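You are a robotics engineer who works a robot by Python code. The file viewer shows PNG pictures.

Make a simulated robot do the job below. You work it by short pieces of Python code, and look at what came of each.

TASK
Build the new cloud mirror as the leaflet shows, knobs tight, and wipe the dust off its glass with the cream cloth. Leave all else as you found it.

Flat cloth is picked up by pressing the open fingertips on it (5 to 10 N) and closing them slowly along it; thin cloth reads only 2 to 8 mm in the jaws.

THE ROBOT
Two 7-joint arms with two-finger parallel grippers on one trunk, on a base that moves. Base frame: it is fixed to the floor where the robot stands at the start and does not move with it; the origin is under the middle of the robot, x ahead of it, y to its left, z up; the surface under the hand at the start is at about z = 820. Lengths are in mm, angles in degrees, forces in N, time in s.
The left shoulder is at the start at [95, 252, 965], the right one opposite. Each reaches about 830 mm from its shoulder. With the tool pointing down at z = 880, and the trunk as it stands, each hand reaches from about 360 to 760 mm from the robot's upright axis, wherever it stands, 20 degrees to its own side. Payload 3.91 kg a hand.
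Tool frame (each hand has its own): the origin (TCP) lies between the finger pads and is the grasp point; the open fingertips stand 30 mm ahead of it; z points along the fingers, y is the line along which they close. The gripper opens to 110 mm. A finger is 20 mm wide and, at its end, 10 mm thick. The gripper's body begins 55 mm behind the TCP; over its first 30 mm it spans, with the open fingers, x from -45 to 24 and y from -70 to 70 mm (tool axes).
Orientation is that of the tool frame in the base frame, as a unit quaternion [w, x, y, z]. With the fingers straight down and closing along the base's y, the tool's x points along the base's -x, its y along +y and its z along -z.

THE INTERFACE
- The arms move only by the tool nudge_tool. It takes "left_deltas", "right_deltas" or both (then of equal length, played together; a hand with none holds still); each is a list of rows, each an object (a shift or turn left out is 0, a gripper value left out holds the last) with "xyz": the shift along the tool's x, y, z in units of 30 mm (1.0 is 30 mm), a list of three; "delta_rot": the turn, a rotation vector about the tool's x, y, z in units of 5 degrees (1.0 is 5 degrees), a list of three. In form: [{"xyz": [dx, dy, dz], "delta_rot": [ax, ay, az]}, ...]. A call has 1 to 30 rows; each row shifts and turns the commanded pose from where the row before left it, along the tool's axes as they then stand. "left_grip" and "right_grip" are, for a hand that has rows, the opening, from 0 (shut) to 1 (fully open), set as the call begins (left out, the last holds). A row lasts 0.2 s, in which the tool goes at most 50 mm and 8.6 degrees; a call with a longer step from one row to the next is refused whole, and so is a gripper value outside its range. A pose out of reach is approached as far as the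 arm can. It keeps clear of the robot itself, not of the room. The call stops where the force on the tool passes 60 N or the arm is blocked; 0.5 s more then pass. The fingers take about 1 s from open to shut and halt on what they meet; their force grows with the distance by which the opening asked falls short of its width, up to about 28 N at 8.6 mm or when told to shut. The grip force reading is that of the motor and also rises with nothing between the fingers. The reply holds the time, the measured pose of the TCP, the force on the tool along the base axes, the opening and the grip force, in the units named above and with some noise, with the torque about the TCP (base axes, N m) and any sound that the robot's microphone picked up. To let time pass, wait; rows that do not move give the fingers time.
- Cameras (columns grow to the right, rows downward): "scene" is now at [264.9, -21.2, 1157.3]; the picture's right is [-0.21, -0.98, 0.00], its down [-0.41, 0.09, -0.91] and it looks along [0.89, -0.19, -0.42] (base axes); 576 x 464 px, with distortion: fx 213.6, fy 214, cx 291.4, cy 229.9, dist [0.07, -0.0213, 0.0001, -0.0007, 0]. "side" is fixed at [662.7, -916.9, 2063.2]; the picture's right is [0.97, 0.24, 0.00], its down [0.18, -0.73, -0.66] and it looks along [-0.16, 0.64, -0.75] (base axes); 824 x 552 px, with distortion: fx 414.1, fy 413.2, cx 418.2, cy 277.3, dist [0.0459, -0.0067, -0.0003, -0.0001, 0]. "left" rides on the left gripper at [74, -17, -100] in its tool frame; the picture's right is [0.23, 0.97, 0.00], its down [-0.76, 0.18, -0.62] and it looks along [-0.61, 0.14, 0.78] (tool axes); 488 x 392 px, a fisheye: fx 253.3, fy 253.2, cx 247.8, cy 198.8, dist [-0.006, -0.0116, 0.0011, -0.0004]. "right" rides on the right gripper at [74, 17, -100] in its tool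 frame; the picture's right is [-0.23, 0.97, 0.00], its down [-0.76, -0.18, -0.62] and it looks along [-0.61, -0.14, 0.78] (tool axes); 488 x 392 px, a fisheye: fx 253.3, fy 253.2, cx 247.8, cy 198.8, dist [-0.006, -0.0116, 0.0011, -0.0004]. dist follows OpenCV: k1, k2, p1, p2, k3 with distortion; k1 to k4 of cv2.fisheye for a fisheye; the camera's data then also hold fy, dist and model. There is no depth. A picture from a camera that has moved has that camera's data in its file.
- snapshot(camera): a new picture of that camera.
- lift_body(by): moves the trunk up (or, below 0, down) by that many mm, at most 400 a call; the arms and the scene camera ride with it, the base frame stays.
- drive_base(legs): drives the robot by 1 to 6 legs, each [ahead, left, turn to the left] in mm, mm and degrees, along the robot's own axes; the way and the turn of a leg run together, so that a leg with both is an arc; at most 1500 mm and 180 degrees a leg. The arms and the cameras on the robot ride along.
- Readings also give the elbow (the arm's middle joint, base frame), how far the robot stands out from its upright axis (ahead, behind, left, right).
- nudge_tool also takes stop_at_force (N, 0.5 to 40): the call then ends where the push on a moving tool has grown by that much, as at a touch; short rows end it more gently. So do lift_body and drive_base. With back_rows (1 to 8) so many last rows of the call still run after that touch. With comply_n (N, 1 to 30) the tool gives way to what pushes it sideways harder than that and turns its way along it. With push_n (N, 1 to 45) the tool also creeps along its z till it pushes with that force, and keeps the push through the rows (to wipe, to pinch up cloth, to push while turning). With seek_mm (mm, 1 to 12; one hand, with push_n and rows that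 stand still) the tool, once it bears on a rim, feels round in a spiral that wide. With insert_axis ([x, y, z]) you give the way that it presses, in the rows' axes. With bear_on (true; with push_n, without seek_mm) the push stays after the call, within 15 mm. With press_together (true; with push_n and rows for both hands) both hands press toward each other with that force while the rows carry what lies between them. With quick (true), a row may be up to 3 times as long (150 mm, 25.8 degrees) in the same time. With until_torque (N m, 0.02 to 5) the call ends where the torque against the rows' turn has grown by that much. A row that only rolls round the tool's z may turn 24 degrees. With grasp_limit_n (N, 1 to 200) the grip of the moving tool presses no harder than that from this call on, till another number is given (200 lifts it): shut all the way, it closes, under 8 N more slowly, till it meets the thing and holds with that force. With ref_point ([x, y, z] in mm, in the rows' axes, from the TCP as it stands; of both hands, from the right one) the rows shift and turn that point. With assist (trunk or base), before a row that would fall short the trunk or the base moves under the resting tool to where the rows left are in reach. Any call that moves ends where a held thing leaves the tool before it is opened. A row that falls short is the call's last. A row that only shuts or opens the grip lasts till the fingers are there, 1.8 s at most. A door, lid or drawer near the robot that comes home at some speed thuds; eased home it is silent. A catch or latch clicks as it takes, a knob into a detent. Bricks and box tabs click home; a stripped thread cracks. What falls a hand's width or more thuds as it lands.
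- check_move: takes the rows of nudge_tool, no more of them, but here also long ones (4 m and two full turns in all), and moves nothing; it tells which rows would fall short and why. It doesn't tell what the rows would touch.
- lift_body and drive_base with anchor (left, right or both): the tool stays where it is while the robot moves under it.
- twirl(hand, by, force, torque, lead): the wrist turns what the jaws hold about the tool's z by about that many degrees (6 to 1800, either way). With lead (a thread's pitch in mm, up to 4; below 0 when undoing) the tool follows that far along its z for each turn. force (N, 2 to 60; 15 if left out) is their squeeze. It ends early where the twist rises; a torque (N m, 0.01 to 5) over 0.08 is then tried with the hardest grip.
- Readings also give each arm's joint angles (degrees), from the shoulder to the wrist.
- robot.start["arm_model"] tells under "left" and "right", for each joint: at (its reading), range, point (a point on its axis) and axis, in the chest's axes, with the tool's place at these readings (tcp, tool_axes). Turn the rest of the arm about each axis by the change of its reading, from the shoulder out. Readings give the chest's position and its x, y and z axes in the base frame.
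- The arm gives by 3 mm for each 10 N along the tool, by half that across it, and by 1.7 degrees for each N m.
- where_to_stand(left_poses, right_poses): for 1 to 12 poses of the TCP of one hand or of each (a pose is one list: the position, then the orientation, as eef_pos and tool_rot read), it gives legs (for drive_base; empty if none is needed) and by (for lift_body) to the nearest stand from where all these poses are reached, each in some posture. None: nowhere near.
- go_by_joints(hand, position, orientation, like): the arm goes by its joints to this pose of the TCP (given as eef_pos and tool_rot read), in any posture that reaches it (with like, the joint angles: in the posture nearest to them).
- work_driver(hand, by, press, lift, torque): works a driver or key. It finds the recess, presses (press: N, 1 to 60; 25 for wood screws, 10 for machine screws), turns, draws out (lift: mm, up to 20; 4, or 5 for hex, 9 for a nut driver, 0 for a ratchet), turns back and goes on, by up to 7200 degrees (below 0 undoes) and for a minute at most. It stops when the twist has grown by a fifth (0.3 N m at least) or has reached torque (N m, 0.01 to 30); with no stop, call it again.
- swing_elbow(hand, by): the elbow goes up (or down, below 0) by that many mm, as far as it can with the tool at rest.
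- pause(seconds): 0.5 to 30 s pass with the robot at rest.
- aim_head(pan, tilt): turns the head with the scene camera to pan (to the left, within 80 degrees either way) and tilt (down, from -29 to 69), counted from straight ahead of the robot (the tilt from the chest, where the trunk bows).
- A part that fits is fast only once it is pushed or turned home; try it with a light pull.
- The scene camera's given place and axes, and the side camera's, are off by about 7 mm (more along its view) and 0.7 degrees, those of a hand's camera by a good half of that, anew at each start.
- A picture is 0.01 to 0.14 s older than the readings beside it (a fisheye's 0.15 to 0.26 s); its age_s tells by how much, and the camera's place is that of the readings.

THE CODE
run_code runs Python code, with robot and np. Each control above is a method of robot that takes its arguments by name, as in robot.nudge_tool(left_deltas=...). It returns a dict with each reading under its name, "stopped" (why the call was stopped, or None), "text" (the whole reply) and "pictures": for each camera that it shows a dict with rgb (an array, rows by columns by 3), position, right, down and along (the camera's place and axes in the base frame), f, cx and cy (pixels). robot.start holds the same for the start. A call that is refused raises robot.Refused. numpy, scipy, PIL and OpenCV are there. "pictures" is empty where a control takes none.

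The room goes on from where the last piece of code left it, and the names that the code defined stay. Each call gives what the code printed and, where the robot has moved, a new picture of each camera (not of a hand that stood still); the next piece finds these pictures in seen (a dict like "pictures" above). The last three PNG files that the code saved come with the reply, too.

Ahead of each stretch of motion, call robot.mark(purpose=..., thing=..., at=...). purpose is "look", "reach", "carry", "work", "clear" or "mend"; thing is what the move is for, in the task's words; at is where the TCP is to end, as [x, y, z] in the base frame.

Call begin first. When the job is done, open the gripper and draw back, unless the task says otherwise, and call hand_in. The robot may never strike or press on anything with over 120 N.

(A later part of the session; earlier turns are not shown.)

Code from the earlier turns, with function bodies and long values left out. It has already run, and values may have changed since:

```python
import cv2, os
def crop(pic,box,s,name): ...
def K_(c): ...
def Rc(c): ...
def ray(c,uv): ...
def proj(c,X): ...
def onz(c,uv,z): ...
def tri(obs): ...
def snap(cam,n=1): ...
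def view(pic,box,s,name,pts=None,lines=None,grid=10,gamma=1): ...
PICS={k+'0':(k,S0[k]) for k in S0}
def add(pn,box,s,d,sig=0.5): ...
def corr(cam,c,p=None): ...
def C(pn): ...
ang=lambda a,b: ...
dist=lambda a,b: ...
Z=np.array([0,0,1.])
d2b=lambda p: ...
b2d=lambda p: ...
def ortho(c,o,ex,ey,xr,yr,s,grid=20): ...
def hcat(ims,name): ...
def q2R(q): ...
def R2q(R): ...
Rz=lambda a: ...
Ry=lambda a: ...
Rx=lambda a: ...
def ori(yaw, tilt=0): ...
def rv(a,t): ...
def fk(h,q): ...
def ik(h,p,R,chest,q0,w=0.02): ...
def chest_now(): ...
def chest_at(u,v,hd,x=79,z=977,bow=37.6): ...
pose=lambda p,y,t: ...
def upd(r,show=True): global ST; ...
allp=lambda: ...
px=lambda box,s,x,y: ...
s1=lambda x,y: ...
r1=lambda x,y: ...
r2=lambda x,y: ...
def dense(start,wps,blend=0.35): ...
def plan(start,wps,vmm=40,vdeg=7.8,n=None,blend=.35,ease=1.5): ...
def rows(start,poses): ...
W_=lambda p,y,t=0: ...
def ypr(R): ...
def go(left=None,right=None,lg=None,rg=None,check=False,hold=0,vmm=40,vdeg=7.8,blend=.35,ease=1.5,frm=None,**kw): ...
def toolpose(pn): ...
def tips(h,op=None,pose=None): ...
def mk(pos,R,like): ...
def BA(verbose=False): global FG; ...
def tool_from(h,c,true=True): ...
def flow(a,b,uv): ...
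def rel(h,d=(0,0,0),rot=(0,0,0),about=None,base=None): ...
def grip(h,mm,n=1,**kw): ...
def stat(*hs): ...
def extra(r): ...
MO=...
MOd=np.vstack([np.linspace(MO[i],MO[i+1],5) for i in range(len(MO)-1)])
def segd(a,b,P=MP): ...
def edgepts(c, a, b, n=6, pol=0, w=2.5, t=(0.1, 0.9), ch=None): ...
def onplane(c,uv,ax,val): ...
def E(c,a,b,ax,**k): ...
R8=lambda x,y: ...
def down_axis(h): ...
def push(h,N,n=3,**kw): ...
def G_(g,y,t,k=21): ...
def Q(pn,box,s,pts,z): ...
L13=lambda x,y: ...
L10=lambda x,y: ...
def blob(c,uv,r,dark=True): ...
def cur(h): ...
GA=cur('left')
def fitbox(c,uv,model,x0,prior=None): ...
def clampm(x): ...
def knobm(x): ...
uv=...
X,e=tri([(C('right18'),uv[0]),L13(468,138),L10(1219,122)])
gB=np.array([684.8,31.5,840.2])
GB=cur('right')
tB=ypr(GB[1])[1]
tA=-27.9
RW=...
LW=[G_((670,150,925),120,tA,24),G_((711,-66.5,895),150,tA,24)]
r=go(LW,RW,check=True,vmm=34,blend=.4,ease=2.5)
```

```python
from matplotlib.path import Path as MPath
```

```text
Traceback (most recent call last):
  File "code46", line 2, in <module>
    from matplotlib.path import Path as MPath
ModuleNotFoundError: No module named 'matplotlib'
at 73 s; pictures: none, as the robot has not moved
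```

```python
inside=np.array([(a,z) for a in range(-110,111,8) for z in range(858,1080,8) if cv2.pointPolygonTest(MO.astype(np.float32),(float(a),float(z)),False)>0])
MA=np.vstack([MOd,inside]); MPTS=d2b(np.vstack([np.c_[np.full(len(MA),u),-232-MA[:,0],MA[:,1]-3] for u in (728,741)]))
def boxes(h,op=50):
    s=-1 if h=='left' else 1
    return {'body':((-24,-70,-135),(24,70,-55)),'box':((-45,-35,-135),(-24,35,-55)),'wrist':((-52,-52,-245),(52,52,-135)),'cam':((60,min(2*s,32*s),-132),(101,max(2*s,32*s),-92)),'fingers':((-10,-op/2-18,-55),(10,op/2+18,30))}
def clear(h,poses,P=None,op=50):
    P=MPTS if P is None else P; out={}
    for p,R in poses:
        T=(P-p)@R
        for n,(lo,hi) in boxes(h,op).items():
            out[n]=min(out.get(n,999),round(float(np.linalg.norm(T-np.clip(T,lo,hi),axis=1).min())))
    return out
cl=clear('left',plan(cur('left'),LW,10,2,blend=.4)); cr=clear('right',plan(cur('right'),RW,10,2,blend=.4)); print(cl,cr)
for y in (165,150,120,90,60,30,15): print(y,clear('left',[G_((735,-80.5,z),y,tA,24) for z in (878,888)]),clear('right',[G_((734.2,-383,z),y,tB,24) for z in (878,888)]))
if min(cl.values())>=10 and min(cr.values())>=10:
    robot.mark(purpose='carry',thing='knobs onto the two studs',at=G_((734.2,-383,888),150,tB,24)[0].round().tolist())
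    go(LW,RW,vmm=34,blend=.4,ease=2.5,hold=2)
    for k in ['scene','right','left','side']: PICS[k+'19']=(k,snap(k,4))
    view(C('right19'),(160,70,340,220),7,'a.png',pts=allp(),gamma=.7)
    view(C('left19'),(170,60,350,210),7,'b.png',pts=allp(),gamma=.7)
```

```text
{'body': 67, 'box': 107, 'wrist': 87, 'cam': 62, 'fingers': 35} {'body': 18, 'box': 7, 'wrist': 44, 'cam': 116, 'fingers': 9}
165 {'body': 25, 'box': 66, 'wrist': 42, 'cam': 57, 'fingers': 6} {'body': 13, 'box': 8, 'wrist': 34, 'cam': 114, 'fingers': 5}
150 {'body': 39, 'box': 77, 'wrist': 56, 'cam': 51, 'fingers': 11} {'body': 24, 'box': 8, 'wrist': 44, 'cam': 123, 'fingers': 10}
120 {'body': 59, 'box': 97, 'wrist': 80, 'cam': 34, 'fingers': 30} {'body': 42, 'box': 22, 'wrist': 66, 'cam': 137, 'fingers': 29}
90 {'body': 68, 'box': 106, 'wrist': 91, 'cam': 26, 'fingers': 40} {'body': 52, 'box': 32, 'wrist': 76, 'cam': 143, 'fingers': 39}
60 {'body': 59, 'box': 97, 'wrist': 80, 'cam': 16, 'fingers': 30} {'body': 43, 'box': 23, 'wrist': 66, 'cam': 134, 'fingers': 30}
30 {'body': 40, 'box': 78, 'wrist': 56, 'cam': 18, 'fingers': 11} {'body': 24, 'box': 8, 'wrist': 45, 'cam': 116, 'fingers': 10}
15 {'body': 26, 'box': 67, 'wrist': 43, 'cam': 24, 'fingers': 6} {'body': 13, 'box': 8, 'wrist': 34, 'cam': 105, 'fingers': 5}
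at 73 s; pictures: none, as the robot has not moved
```

```python
def boxlines(h,pose,names=('body','box','cam')):
    p,R=pose; L=[]
    for n in names:
        lo,hi=boxes(h)[n]
        for z in (lo[2],hi[2]): L.append([p+R@np.array(a) for a in [(lo[0],lo[1],z),(hi[0],lo[1],z),(hi[0],hi[1],z),(lo[0],hi[1],z),(lo[0],lo[1],z)]])
        for x in (lo[0],hi[0]):
            for y in (lo[1],hi[1]): L.append([p+R@np.array((x,y,z)) for z in (lo[2],hi[2])])
    return L
view(C('scene5'),(0,90,170,250),6,'a.png',lines=boxlines('left',tool_from('left',C('left5'))),gamma=.6,grid=0)
view(C('scene16'),(390,180,520,290),8,'b.png',lines=boxlines('right',tool_from('right',C('right16'))),gamma=.6,grid=0)
view(C('side0'),(385,160,465,355),6,'c.png',lines=boxlines('right',tool_from('right',C('right0')))+boxlines('left',tool_from('left',C('left0'))),gamma=.6,grid=0)
```

```text
at 73 s; pictures: a.png, b.png, c.png
```

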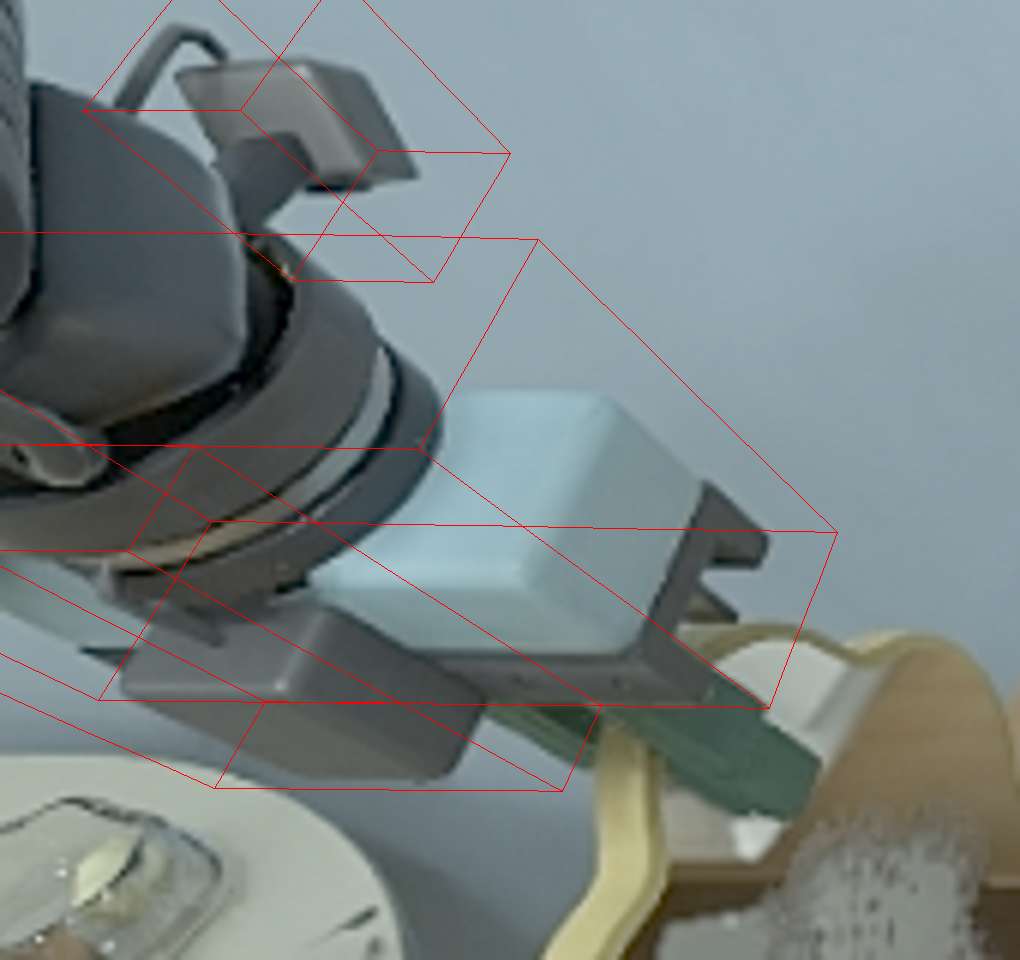

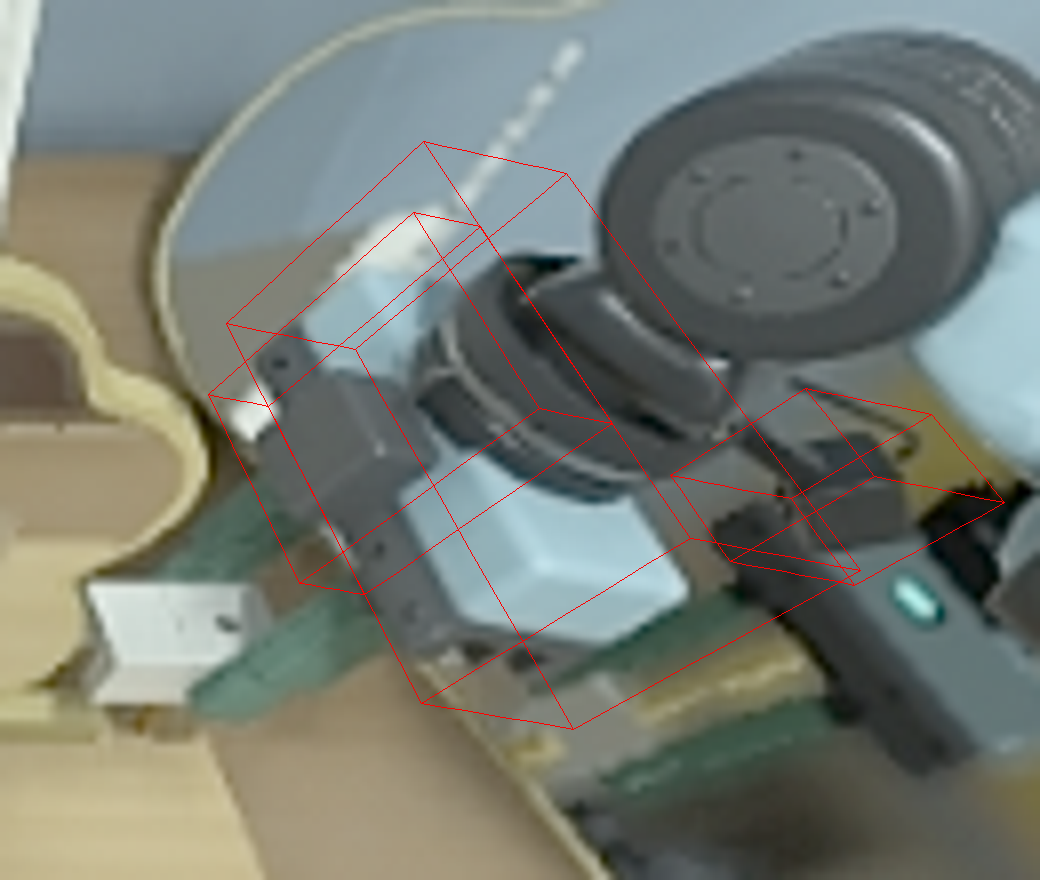

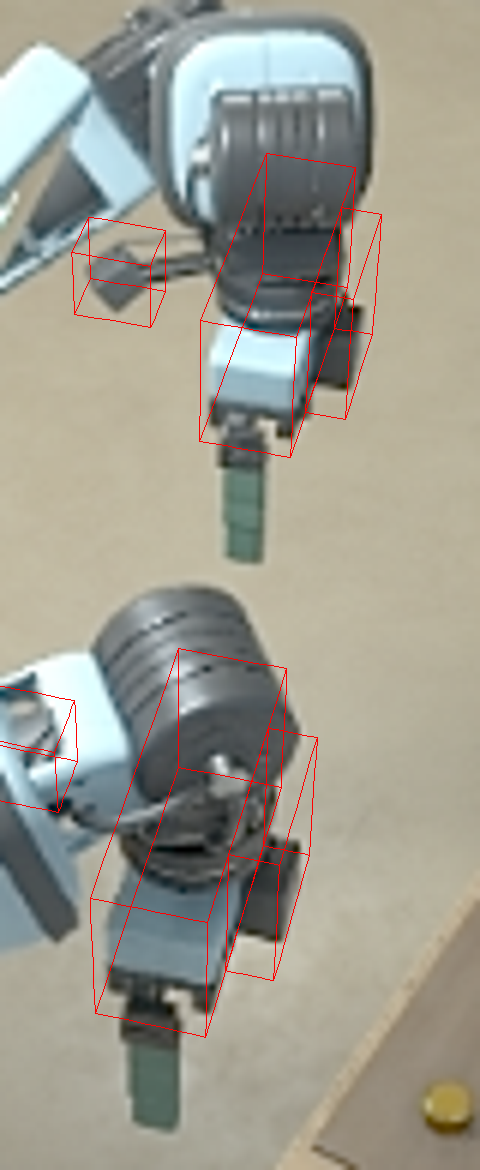

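```python
def boxes(h,op=40):
    s=-1 if h=='left' else 1
    return {'body':((-24,-66,-105),(24,66,-55)),'box':((-45,-17,-105),(-24,17,-55)),'wrist':((-50,-50,-245),(50,50,-110)),'cam':((62,min(3*s,33*s),-128),(98,max(3*s,33*s),-93)),'fingers':((-10,-op/2-17,-55),(10,op/2+17,30))}
cl=clear('left',plan(cur('left'),LW,10,2,blend=.4),op=28); cr=clear('right',plan(cur('right'),RW,10,2,blend=.4),op=28); print(cl,cr)
if min(cl.values())>=10 and min(cr.values())>=10:
    robot.mark(purpose='carry',thing='knobs onto the two studs',at=G_((734.2,-383,888),150,tB,24)[0].round().tolist())
    go(LW,RW,vmm=34,blend=.4,ease=2.5,hold=2)
    for k in ['scene','right','left','side']: PICS[k+'19']=(k,snap(k,4))
    view(C('right19'),(160,70,340,220),7,'a.png',pts=allp(),gamma=.7)
    view(C('left19'),(170,60,350,210),7,'b.png',pts=allp(),gamma=.7)
```

```text
{'body': 67, 'box': 110, 'wrist': 72, 'cam': 65, 'fingers': 38} {'body': 22, 'box': 23, 'wrist': 35, 'cam': 117, 'fingers': 17}
23 rows t 78.7 stopped: None {'left_mean force': [0.16, -0.23, -0.75], 'right_mean force': [0.02, -0.18, -0.54], "left joints allow a turn about the tool's z of": [290.0, -140.0], "right joints allow a turn about the tool's z of": [290.0, -50.0]}
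left uvz [701.2 -62.4 916.8] (read [700.7 -61.7 916.7] ) ypr [150.04 -27.89   0.02] F [-0.2 -0.3 -0.7] T [-0.03  0.02  0.  ] open 26.5 28.2 q [  82.   21.  -98.  112. -139.   72.   69.] elbow [ 612.  286. 1130.]
right uvz [ 742.5 -388.   917.9] (read [ 743.4 -389.   916.2] ) ypr [149.97  22.2    0.09] F [ 0.1  0.4 -1.3] T [-0.03  0.03  0.01] open 26.7 28.3 q [  68.   49.  -63.   81.   88.  -99. -121.] elbow [ 521. -542. 1122.]
at 79 s; pictures: scene, right, left, side, a.png, b.png
```

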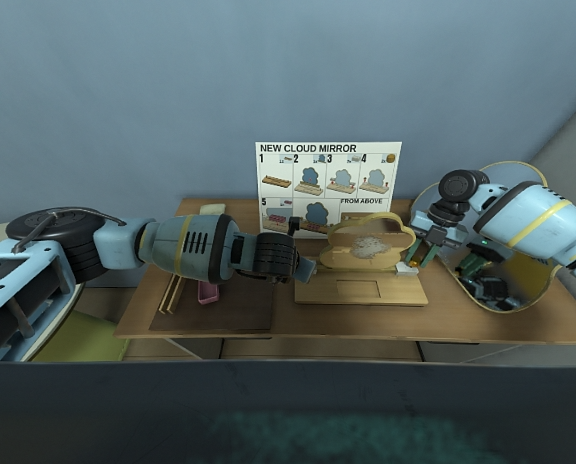

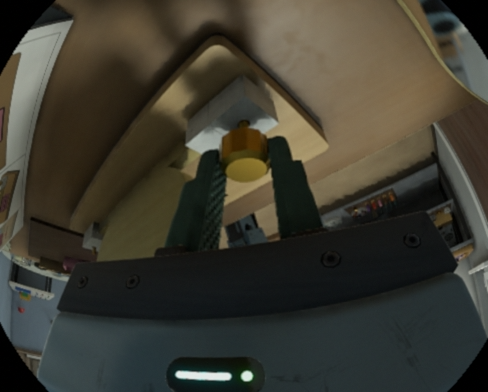

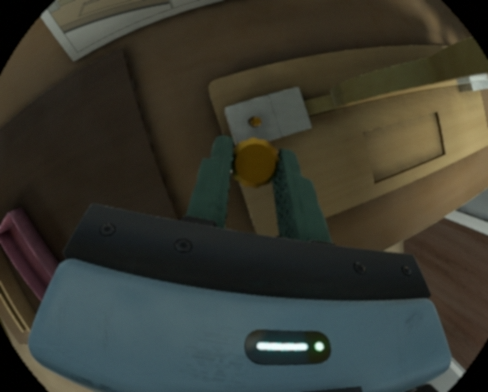

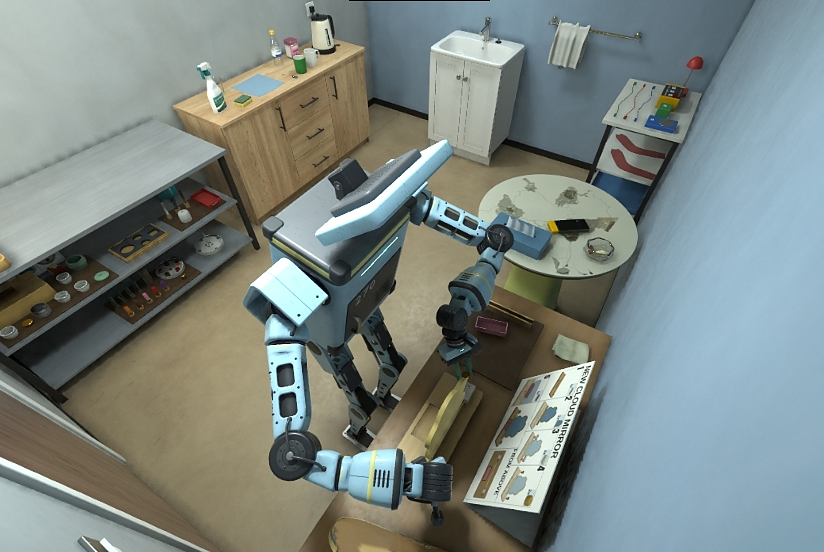

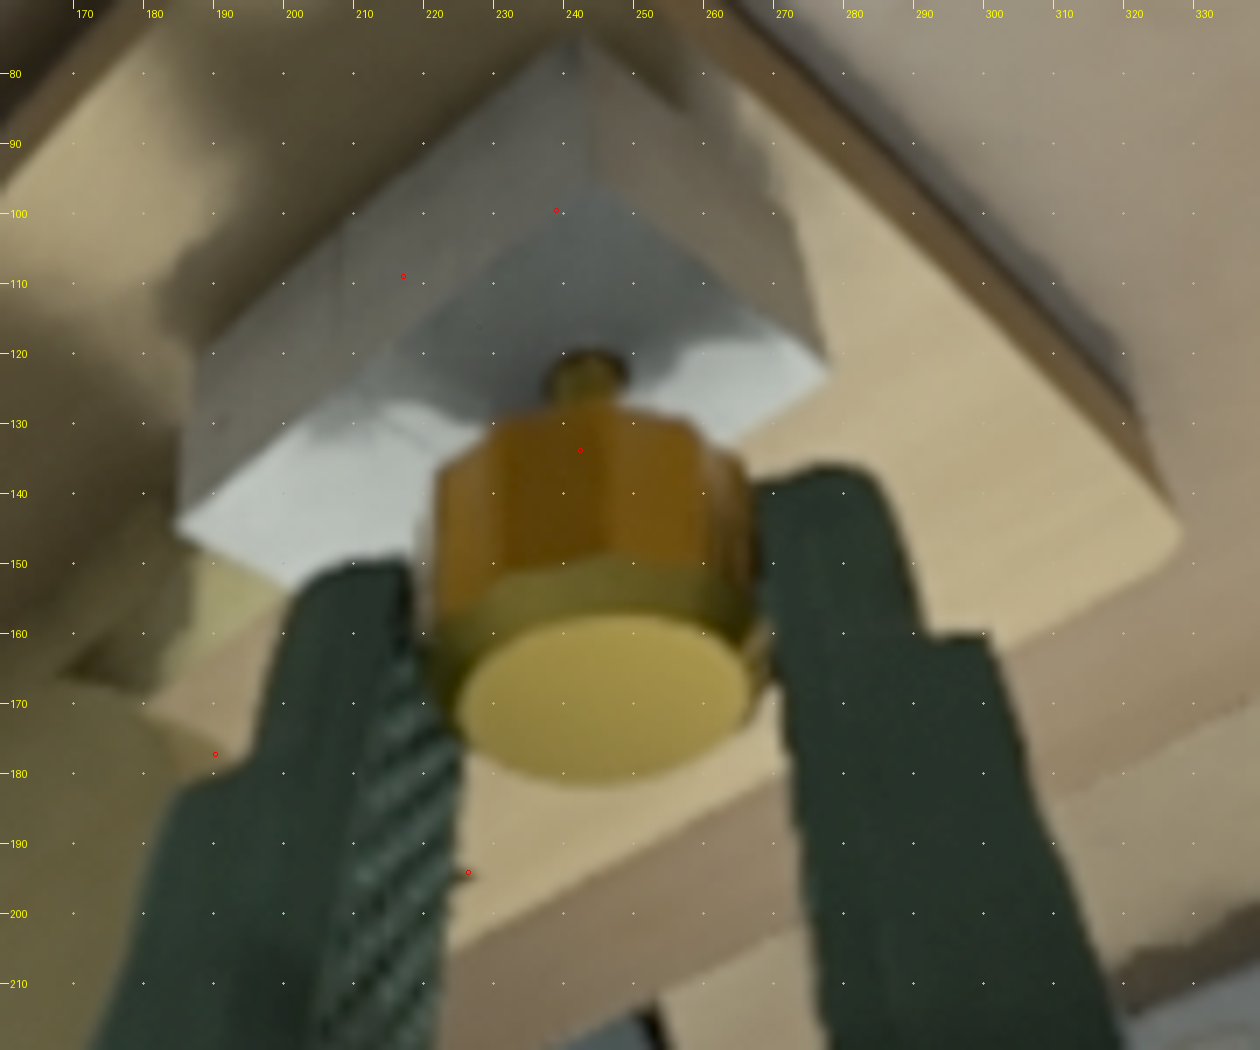

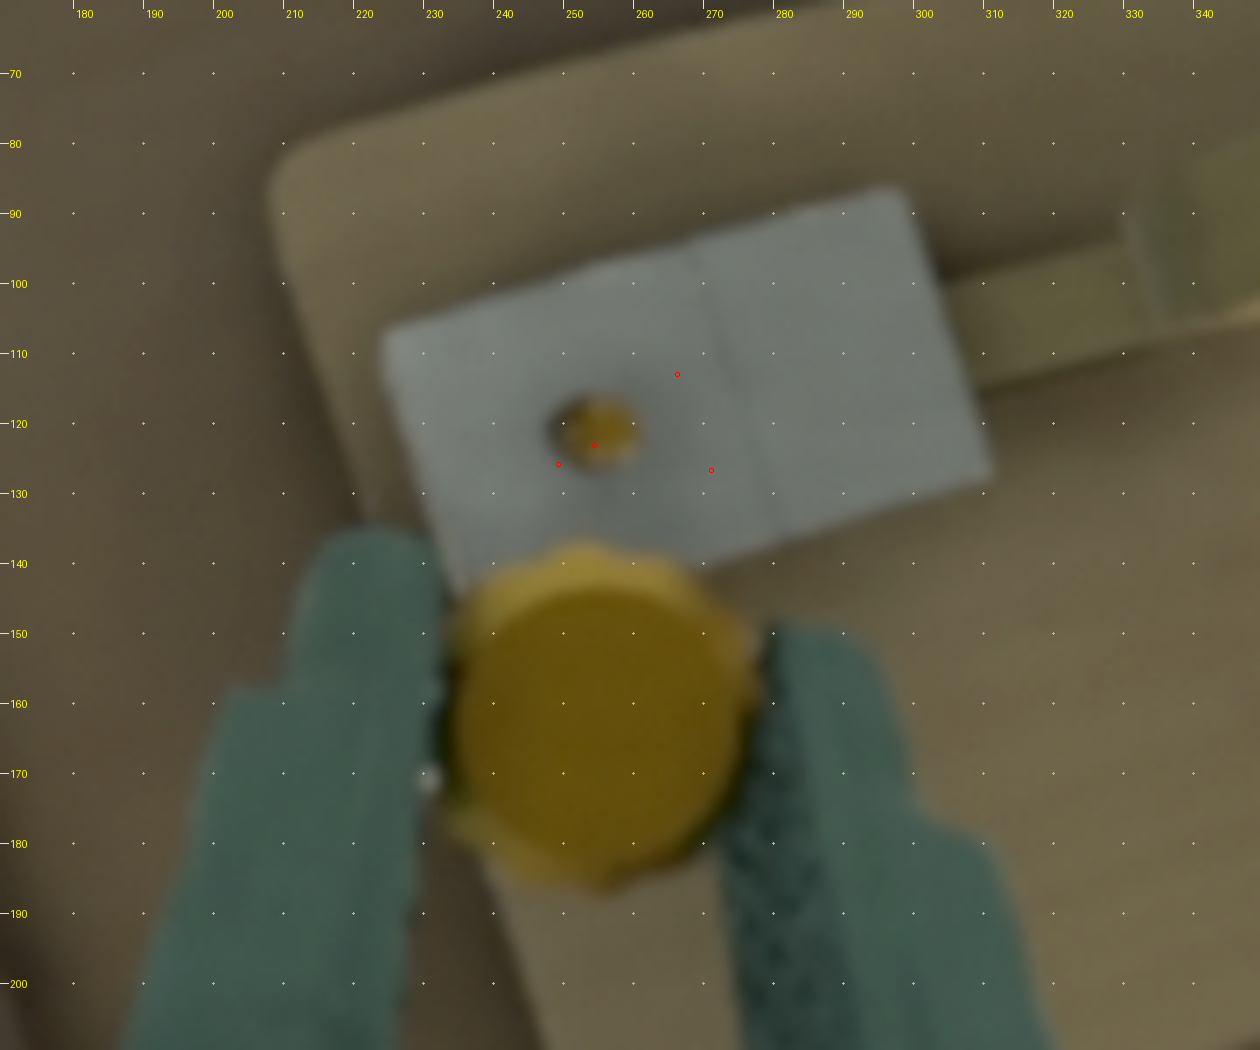

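```python
c=C('left19'); pc,Rc_=tool_from('left',c)
sL=Q('left19',(170,60),7,[(607,433)],876); kL=Q('left19',(170,60),7,[(598,727)],b2d(pc)[2]-14.2); print('left stud',sL,'knob',kL); KL=Rc_.T@(d2b(kL)-pc); print('knob top in tool',KL, b2d(pc))
c=C('right19'); pc,Rc_=tool_from('right',c)
def knobm2(x):
    u,v,z,a,H=x; P=[(0,0,0)]+[(15*np.cos(np.radians(a+k)),15*np.sin(np.radians(a+k)),-3.4) for k in (0,-30,30)]+[(15*np.cos(np.radians(a+k)),15*np.sin(np.radians(a+k)),-H) for k in (0,-30,-60,30,60)]
    return np.array(P)+[u,v,z]
uv=np.array([px((160,70),7,*p) for p in [(603,703),(612,553),(703,566),(507,574),(603,403),(690,417),(746,463),(503,420),(437,472)]])
x=fitbox(c,uv,knobm2,[734,-383,902,315,18.5]); print(Rc_.T@(d2b(x[:3])-pc))
x=fitbox(c,uv,knobm2,[734,-383,902,315,18.5],lambda x:[(x[2]-(b2d(pc)[2]-16.2))/.3]); KR=Rc_.T@(d2b(x[:3])-pc); print(KR,b2d(pc),b2d(c['position']))
def clampm2(x):
    u,v,z,y=x; Lb,Lf,H=16,40,23.6; P=np.array([(-Lb,-16,0),(-Lb,16,0),(Lf,-16,0),(-Lb,-16,-H),(Lf,-16,-H),(0,0,0)])
    return P@Rz(y).T+[u,v,z]
uv=np.array([px((160,70),7,*p) for p in [(593,183),(832,372),(173,524),(581,30),(194,355),(587,383)]])
fitbox(c,uv,clampm2,[734,-383,866,90]); fitbox(c,uv,clampm2,[734,-383,866,90],lambda x:[(x[2]-866.5)/.3])
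view(C('side19'),(395,440,455,505),14,'a.png',gamma=.7)
view(C('scene19'),(385,235,445,285),16,'b.png',gamma=.7,pts=d2b([(734.2,-383,z) for z in (866,876,884,902)]))
```

```text
left stud [734.1  -80.96 876.  ] knob [710.58 -68.63 902.77]
knob top in tool [ 2.55  0.44 17.43] [701.77 -63.04 916.97]
[ 729.78 -378.93  898.3   314.5    19.56] res [ 0.4  0.4  0.1 -0.3  0.9  0.   0.7 -0.4 -1.  -0.1 -0.6  0.2 -0.3  0.1 -0.1  0.3 -0.2 -0.2]
[-5.28 -1.18 25.05]
[ 734.33 -382.47  903.18  314.33   18.8 ] res [ 0.3  1.4  0.2 -0.4  1.7  0.  -0.  -0.4 -1.  -0.4  0.2  0.   0.9  0.3 -0.9  0.1 -1.5  0.  -0.5]
[-1.83 -0.37 18.38] [ 741.62 -387.08  919.52] [ 819.92 -451.66  982.19]
[ 732.11 -382.5   864.3    89.87] res [ 0.7 -0.4 -0.1  0.5  0.3 -0.2 -0.5  0.2 -0.4  0.8 -0.1 -0.7]
[ 733.42 -383.66  866.4    90.1 ] res [ 0.8 -0.6  0.7  0.6 -0.3  0.5 -0.5 -0.4 -0.9  1.1  0.1 -0.5 -0.3]
at 79 s; pictures: a.png, b.png
```

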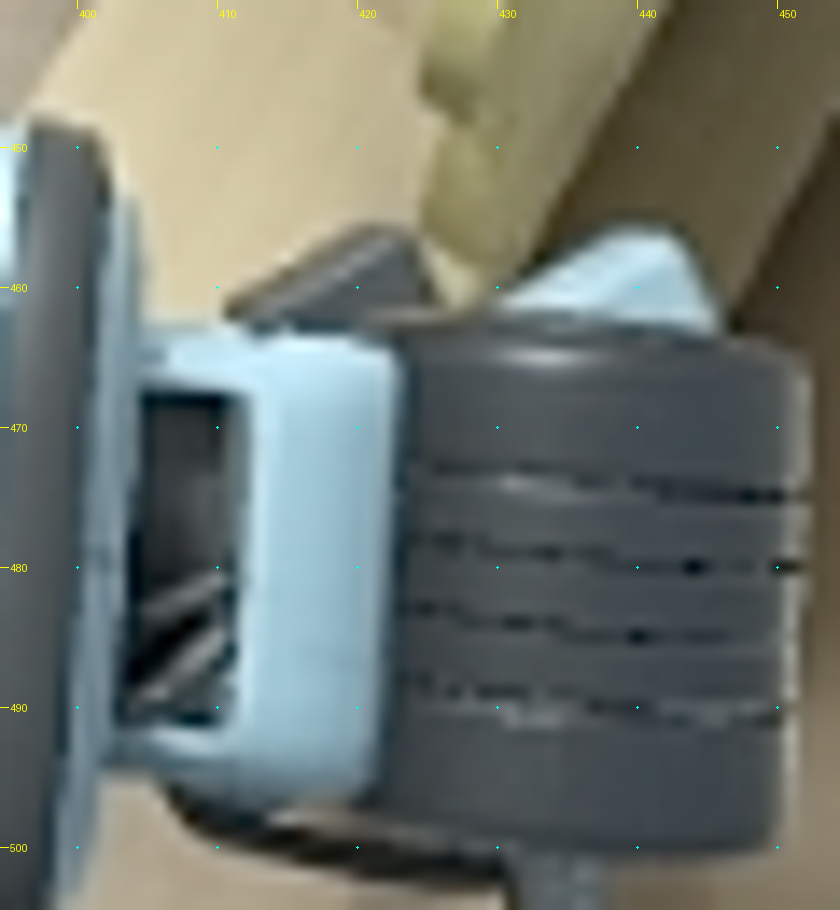

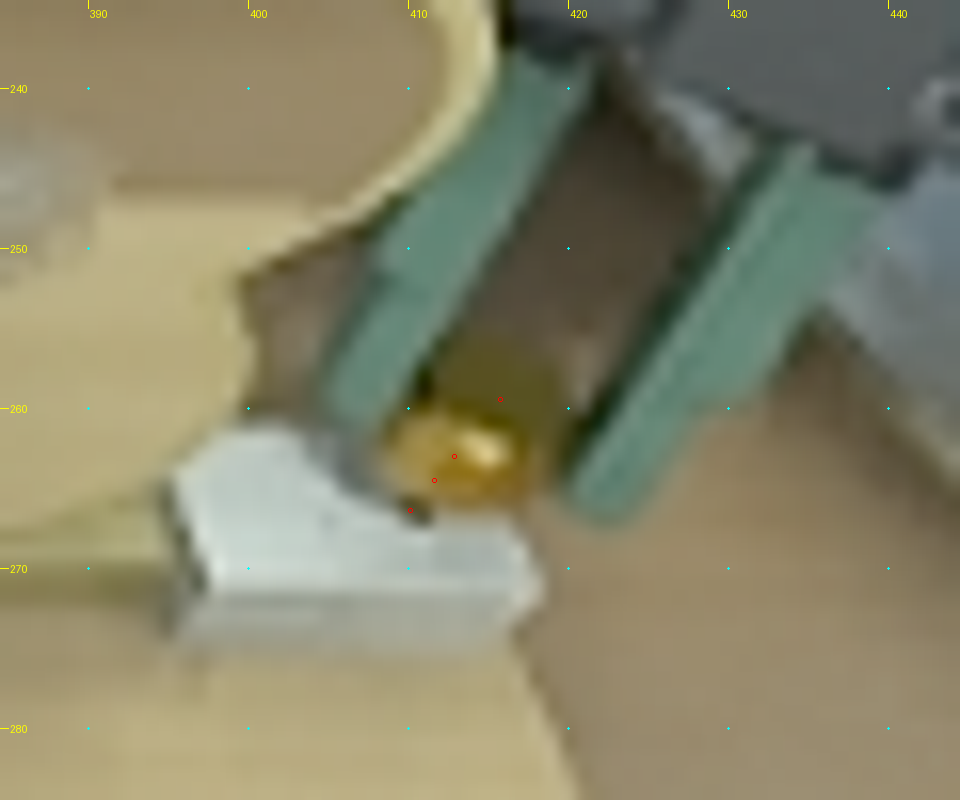

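```python
KT={'left':np.array([2.55,0.2,17.43]),'right':np.array([-1.8,-0.2,18.4])}
def ktop(h):
    p,R=cur(h); return b2d(p+R@KT[h])
robot.mark(purpose='carry',thing='knob onto the left stud',at=G_((734.2,-80.7,888),150,tA,24)[0].round().tolist())
print(ktop('left'))
go([rel('left',(23.5,-12.3,-2))],vmm=14); print(ktop('left'))
go([rel('left',(0,0,-16))],vmm=2,ease=0,stop_at_force=3); print(ktop('left'))
for k in ['left']: PICS[k+'20']=(k,snap(k,4))
view(C('left20'),(170,90,350,240),7,'b.png',gamma=.7)
```

```text
[710.15 -67.74 902.62]
3 rows t 79.8 stopped: None {"left joints allow a turn about the tool's z of": [290.0, -140.0]}
left uvz [724.7 -74.1 913.4] (read [723.3 -74.4 913.4] ) ypr [149.95 -27.87  -0.05] F [ 0.1 -0.1 -0.1] T [-0.03  0.03  0.03] open 26.5 27.6 q [  82.   19.  -97.  106. -137.   70.   66.] elbow [ 617.  273. 1131.]
[733.64 -79.43 899.21]
8 rows t 81.5 stopped: stopped in row 6 (left hand): the force on the tool changed by as much as was asked; the commanded pose now lies on the row's line, as far along as the tool got {"left joints allow a turn about the tool's z of": [290.0, -140.0], 'stopped in row 6 (left hand)': "the force on the tool changed by as much as was asked; the commanded pose now lies on the row's line, as far along as the tool got"}
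left uvz [724.6 -74.7 906.4] (read [724.3 -74.3 906.3] ) ypr [150.01 -27.85   0.01] F [ 0.6 -1.4 -1. ] T [-0.03  0.01  0.  ] open 26.5 27.9 q [  82.   19.  -97.  105. -138.   69.   65.] elbow [ 615.  273. 1126.]
[733.52 -80.11 892.18]
at 81 s; pictures: scene, left, side, b.png
```

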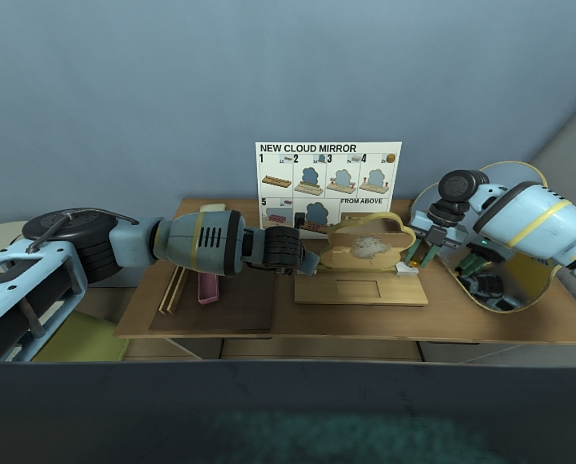

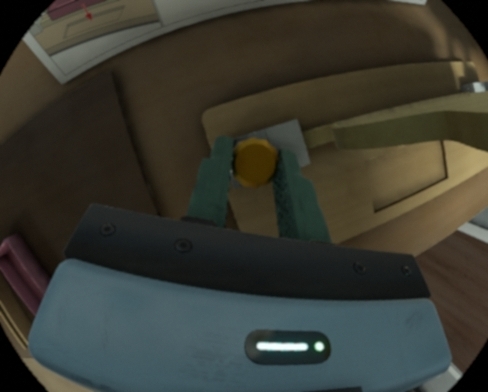

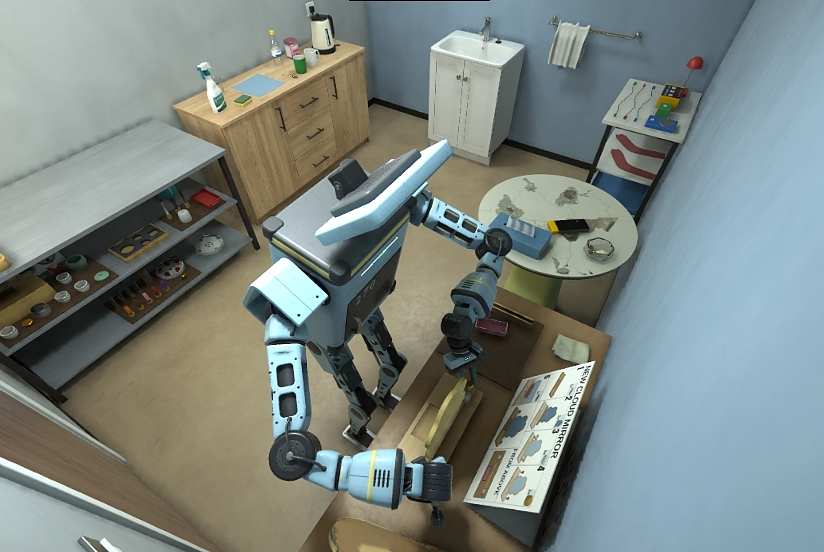

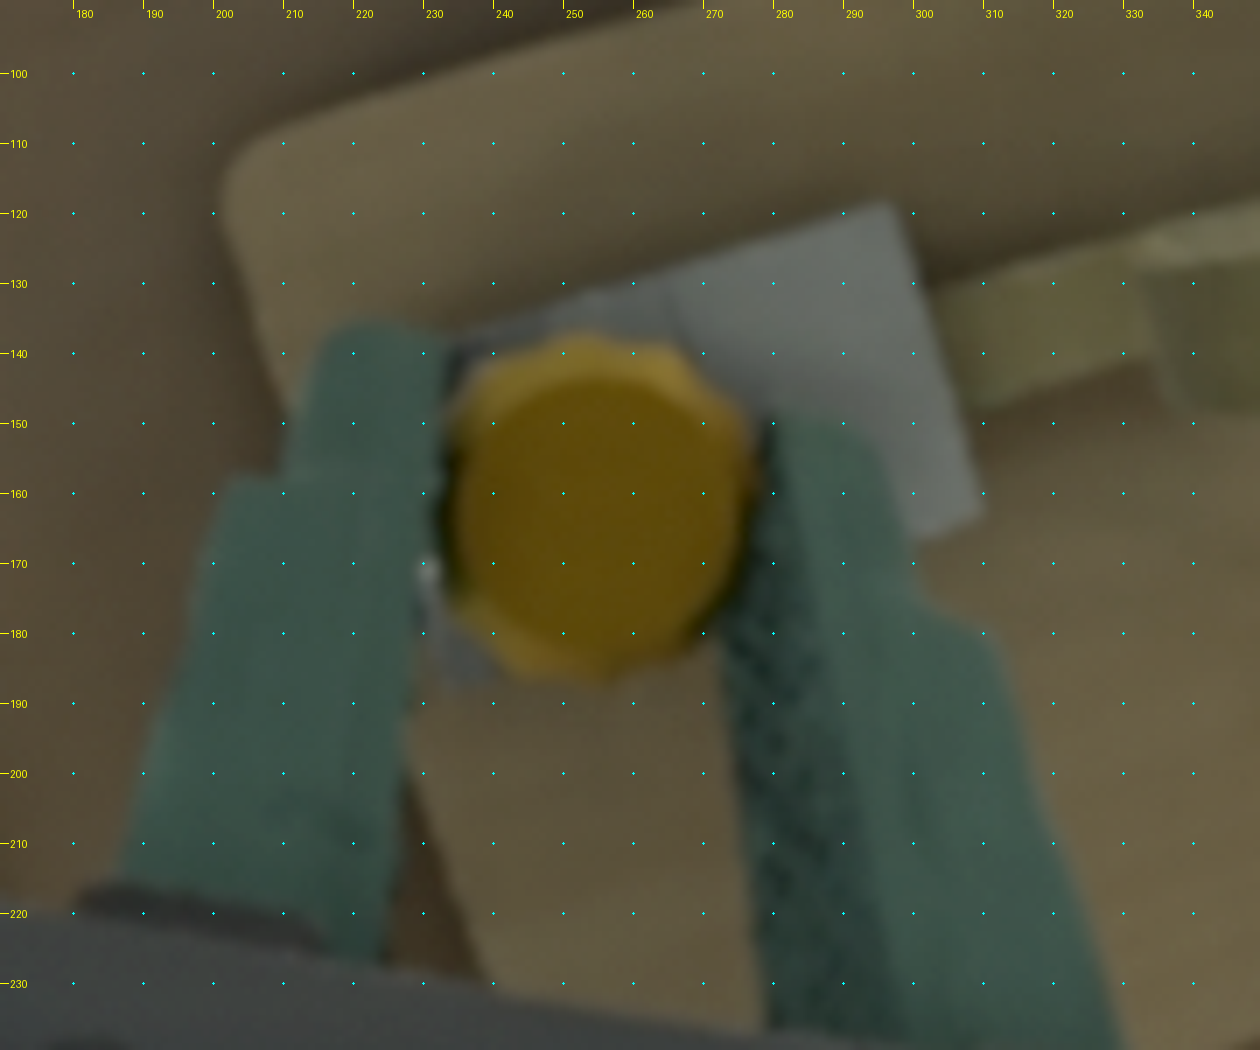

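```python
c=C('left20'); pc,Rc_=tool_from('left',c)
a=Q('left19',(170,60),7,[(902,184),(995,474)],866); b=Q('left20',(170,90),7,[(893,199),(987,513)],866); print(a,b)
print('stud',sL+(b-a).mean(0),'knob',b2d(pc+Rc_@KL))
def turnrows(h,deg,step=8,dz=0,ease=1.5):
    p,R=cur(h); up=R.T@Z
    n=1
    W=lambda n:np.minimum(1,np.minimum(np.arange(n)+.5,n-np.arange(n)-.5)/ease+.15) if ease else np.ones(n)
    while W(n).sum()*step<abs(deg)-1e-6: n+=1
    w=W(n)/W(n).sum()
    return [{'xyz':(up*dz*k/30).tolist(),'delta_rot':(up*deg*k/5).tolist()} for k in w]
for h in ['left','right']:
    k=ktop(h); b0=cur(h); Ps=[rel(h,(0,0,0),(0,0,-a),about=k,base=b0) for a in np.arange(8,129,8)]
    print(robot.check_move(**{h+'_deltas':rows(b0,Ps)})['text'])
```

```text
[[ 751.42 -120.52  866.  ]
 [ 719.44 -120.37  866.  ]] [[ 751.68 -120.34  866.  ]
 [ 719.7  -120.31  866.  ]]
stud [734.35 -80.85 876.  ] knob [733.77 -80.75 892.28]
every row is in reach
every row is in reach
at 81 s; pictures: scene, side
```

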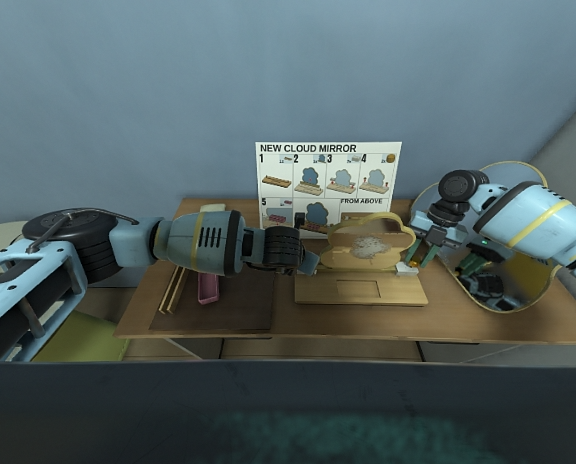

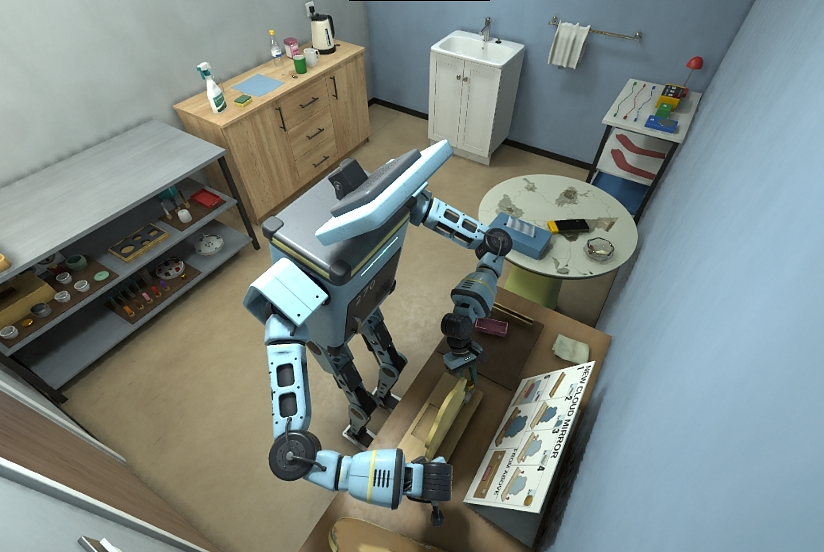

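```python
robot.mark(purpose='work',thing='left knob, screwed onto its stud',at=G_((734.2,-80.7,884),30,tA,24)[0].round().tolist())
H0=[{'xyz':[0,0,0]}]
r=upd(robot.nudge_tool(left_deltas=H0*2+turnrows('left',-120,7)+H0*2,ref_point=KT['left'].tolist(),push_n=5,insert_axis=down_axis('left'),until_torque=.3),False); extra(r); stat('left'); print(ktop('left'))
for k in ['left','scene']: PICS[k+'21']=(k,snap(k,4))
view(C('left21'),(160,90,340,240),7,'b.png',gamma=.7)
view(C('scene21'),(270,230,440,310),8,'a.png',gamma=.7,pts=allp())
```

```text
t 86.3 stopped: None {'left_mean force': [1.65, -2.74, 3.64], 'right_mean force': [0.13, -0.36, -0.48], "left joints allow a turn about the tool's z of": [70.0, -290.0]}
left uvz [743.2 -74.8 902.2] (read [742.7 -74.5 901.8] ) ypr [ 30.   -28.07  -0.11] F [ 3.1 -1.8  4.5] T [0.06 0.05 0.05] open 26.5 28.4 q [ 86.   7. -95.  62. -73.  80. -99.] elbow [ 633.  202. 1144.]
[734.1  -79.93 888.02]
at 86 s; pictures: scene, left, side, b.png, a.png
```

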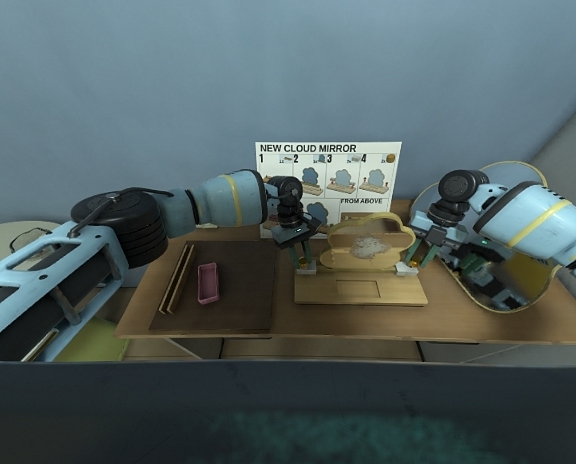

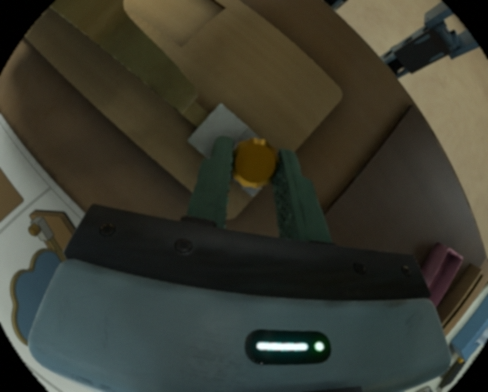

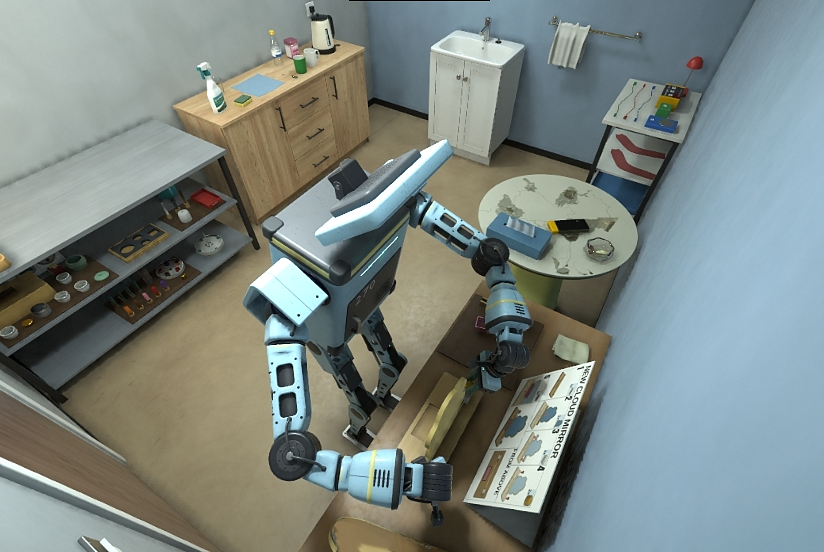

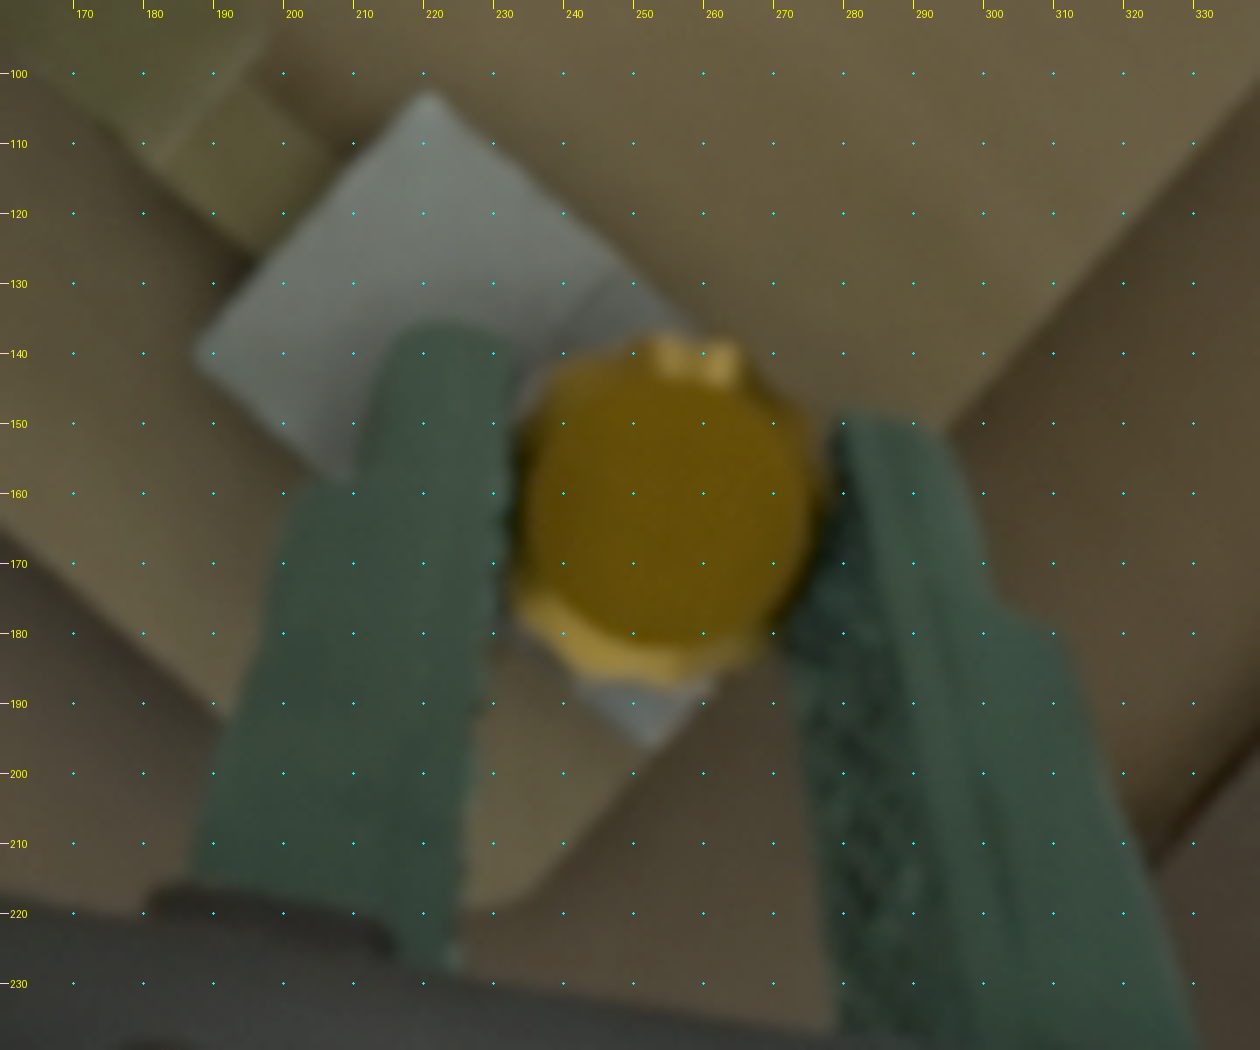

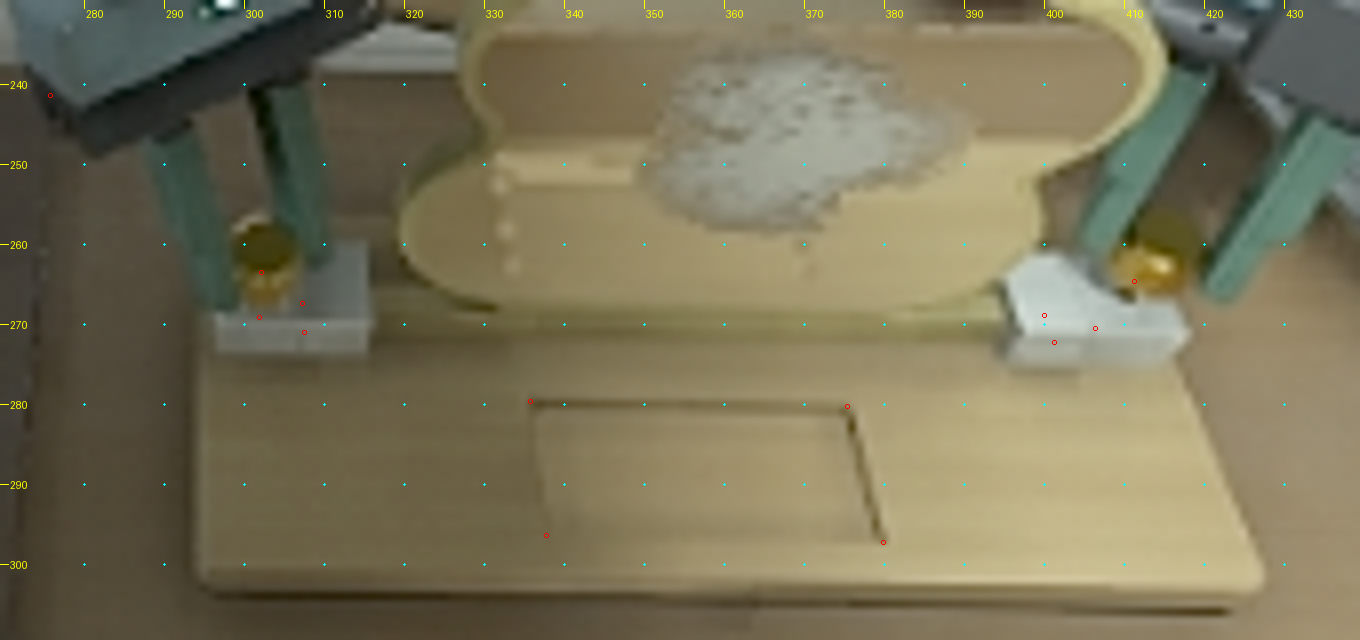

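```python
robot.mark(purpose='carry',thing='knob onto the right stud',at=G_((734.2,-383,888),150,tB,24)[0].round().tolist())
print(ktop('right'))
a=rel('right',(-.8,-.9,-3))
go(right=[a,rel('right',(0,0,-14),base=a)],vmm=2,ease=0,blend=.05,stop_at_force=3); print(ktop('right'),'over pick',cur('right')[0][2]-GB[0][2])
for k in ['right']: PICS[k+'22']=(k,snap(k,4))
view(C('right22'),(160,70,340,220),7,'a.png',gamma=.7)
```

```text
[ 734.9  -383.58  901.55]
9 rows t 88.0 stopped: stopped in row 6 (right hand): the force on the tool changed by as much as was asked; the commanded pose now lies on the row's line, as far along as the tool got {"right joints allow a turn about the tool's z of": [290.0, -50.0], 'stopped in row 6 (right hand)': "the force on the tool changed by as much as was asked; the commanded pose now lies on the row's line, as far along as the tool got"}
right uvz [ 739.9 -389.   911. ] (read [ 740.7 -389.9  910.4] ) ypr [149.91  22.24   0.11] F [ 0.   0.9 -1. ] T [-0.    0.01 -0.01] open 26.7 28.4 q [  68.   49.  -63.   81.   87.  -98. -121.] elbow [ 522. -542. 1116.]
[ 732.55 -384.55  894.69] over pick 48.34817040083112
at 88 s; pictures: scene, right, side, a.png
```

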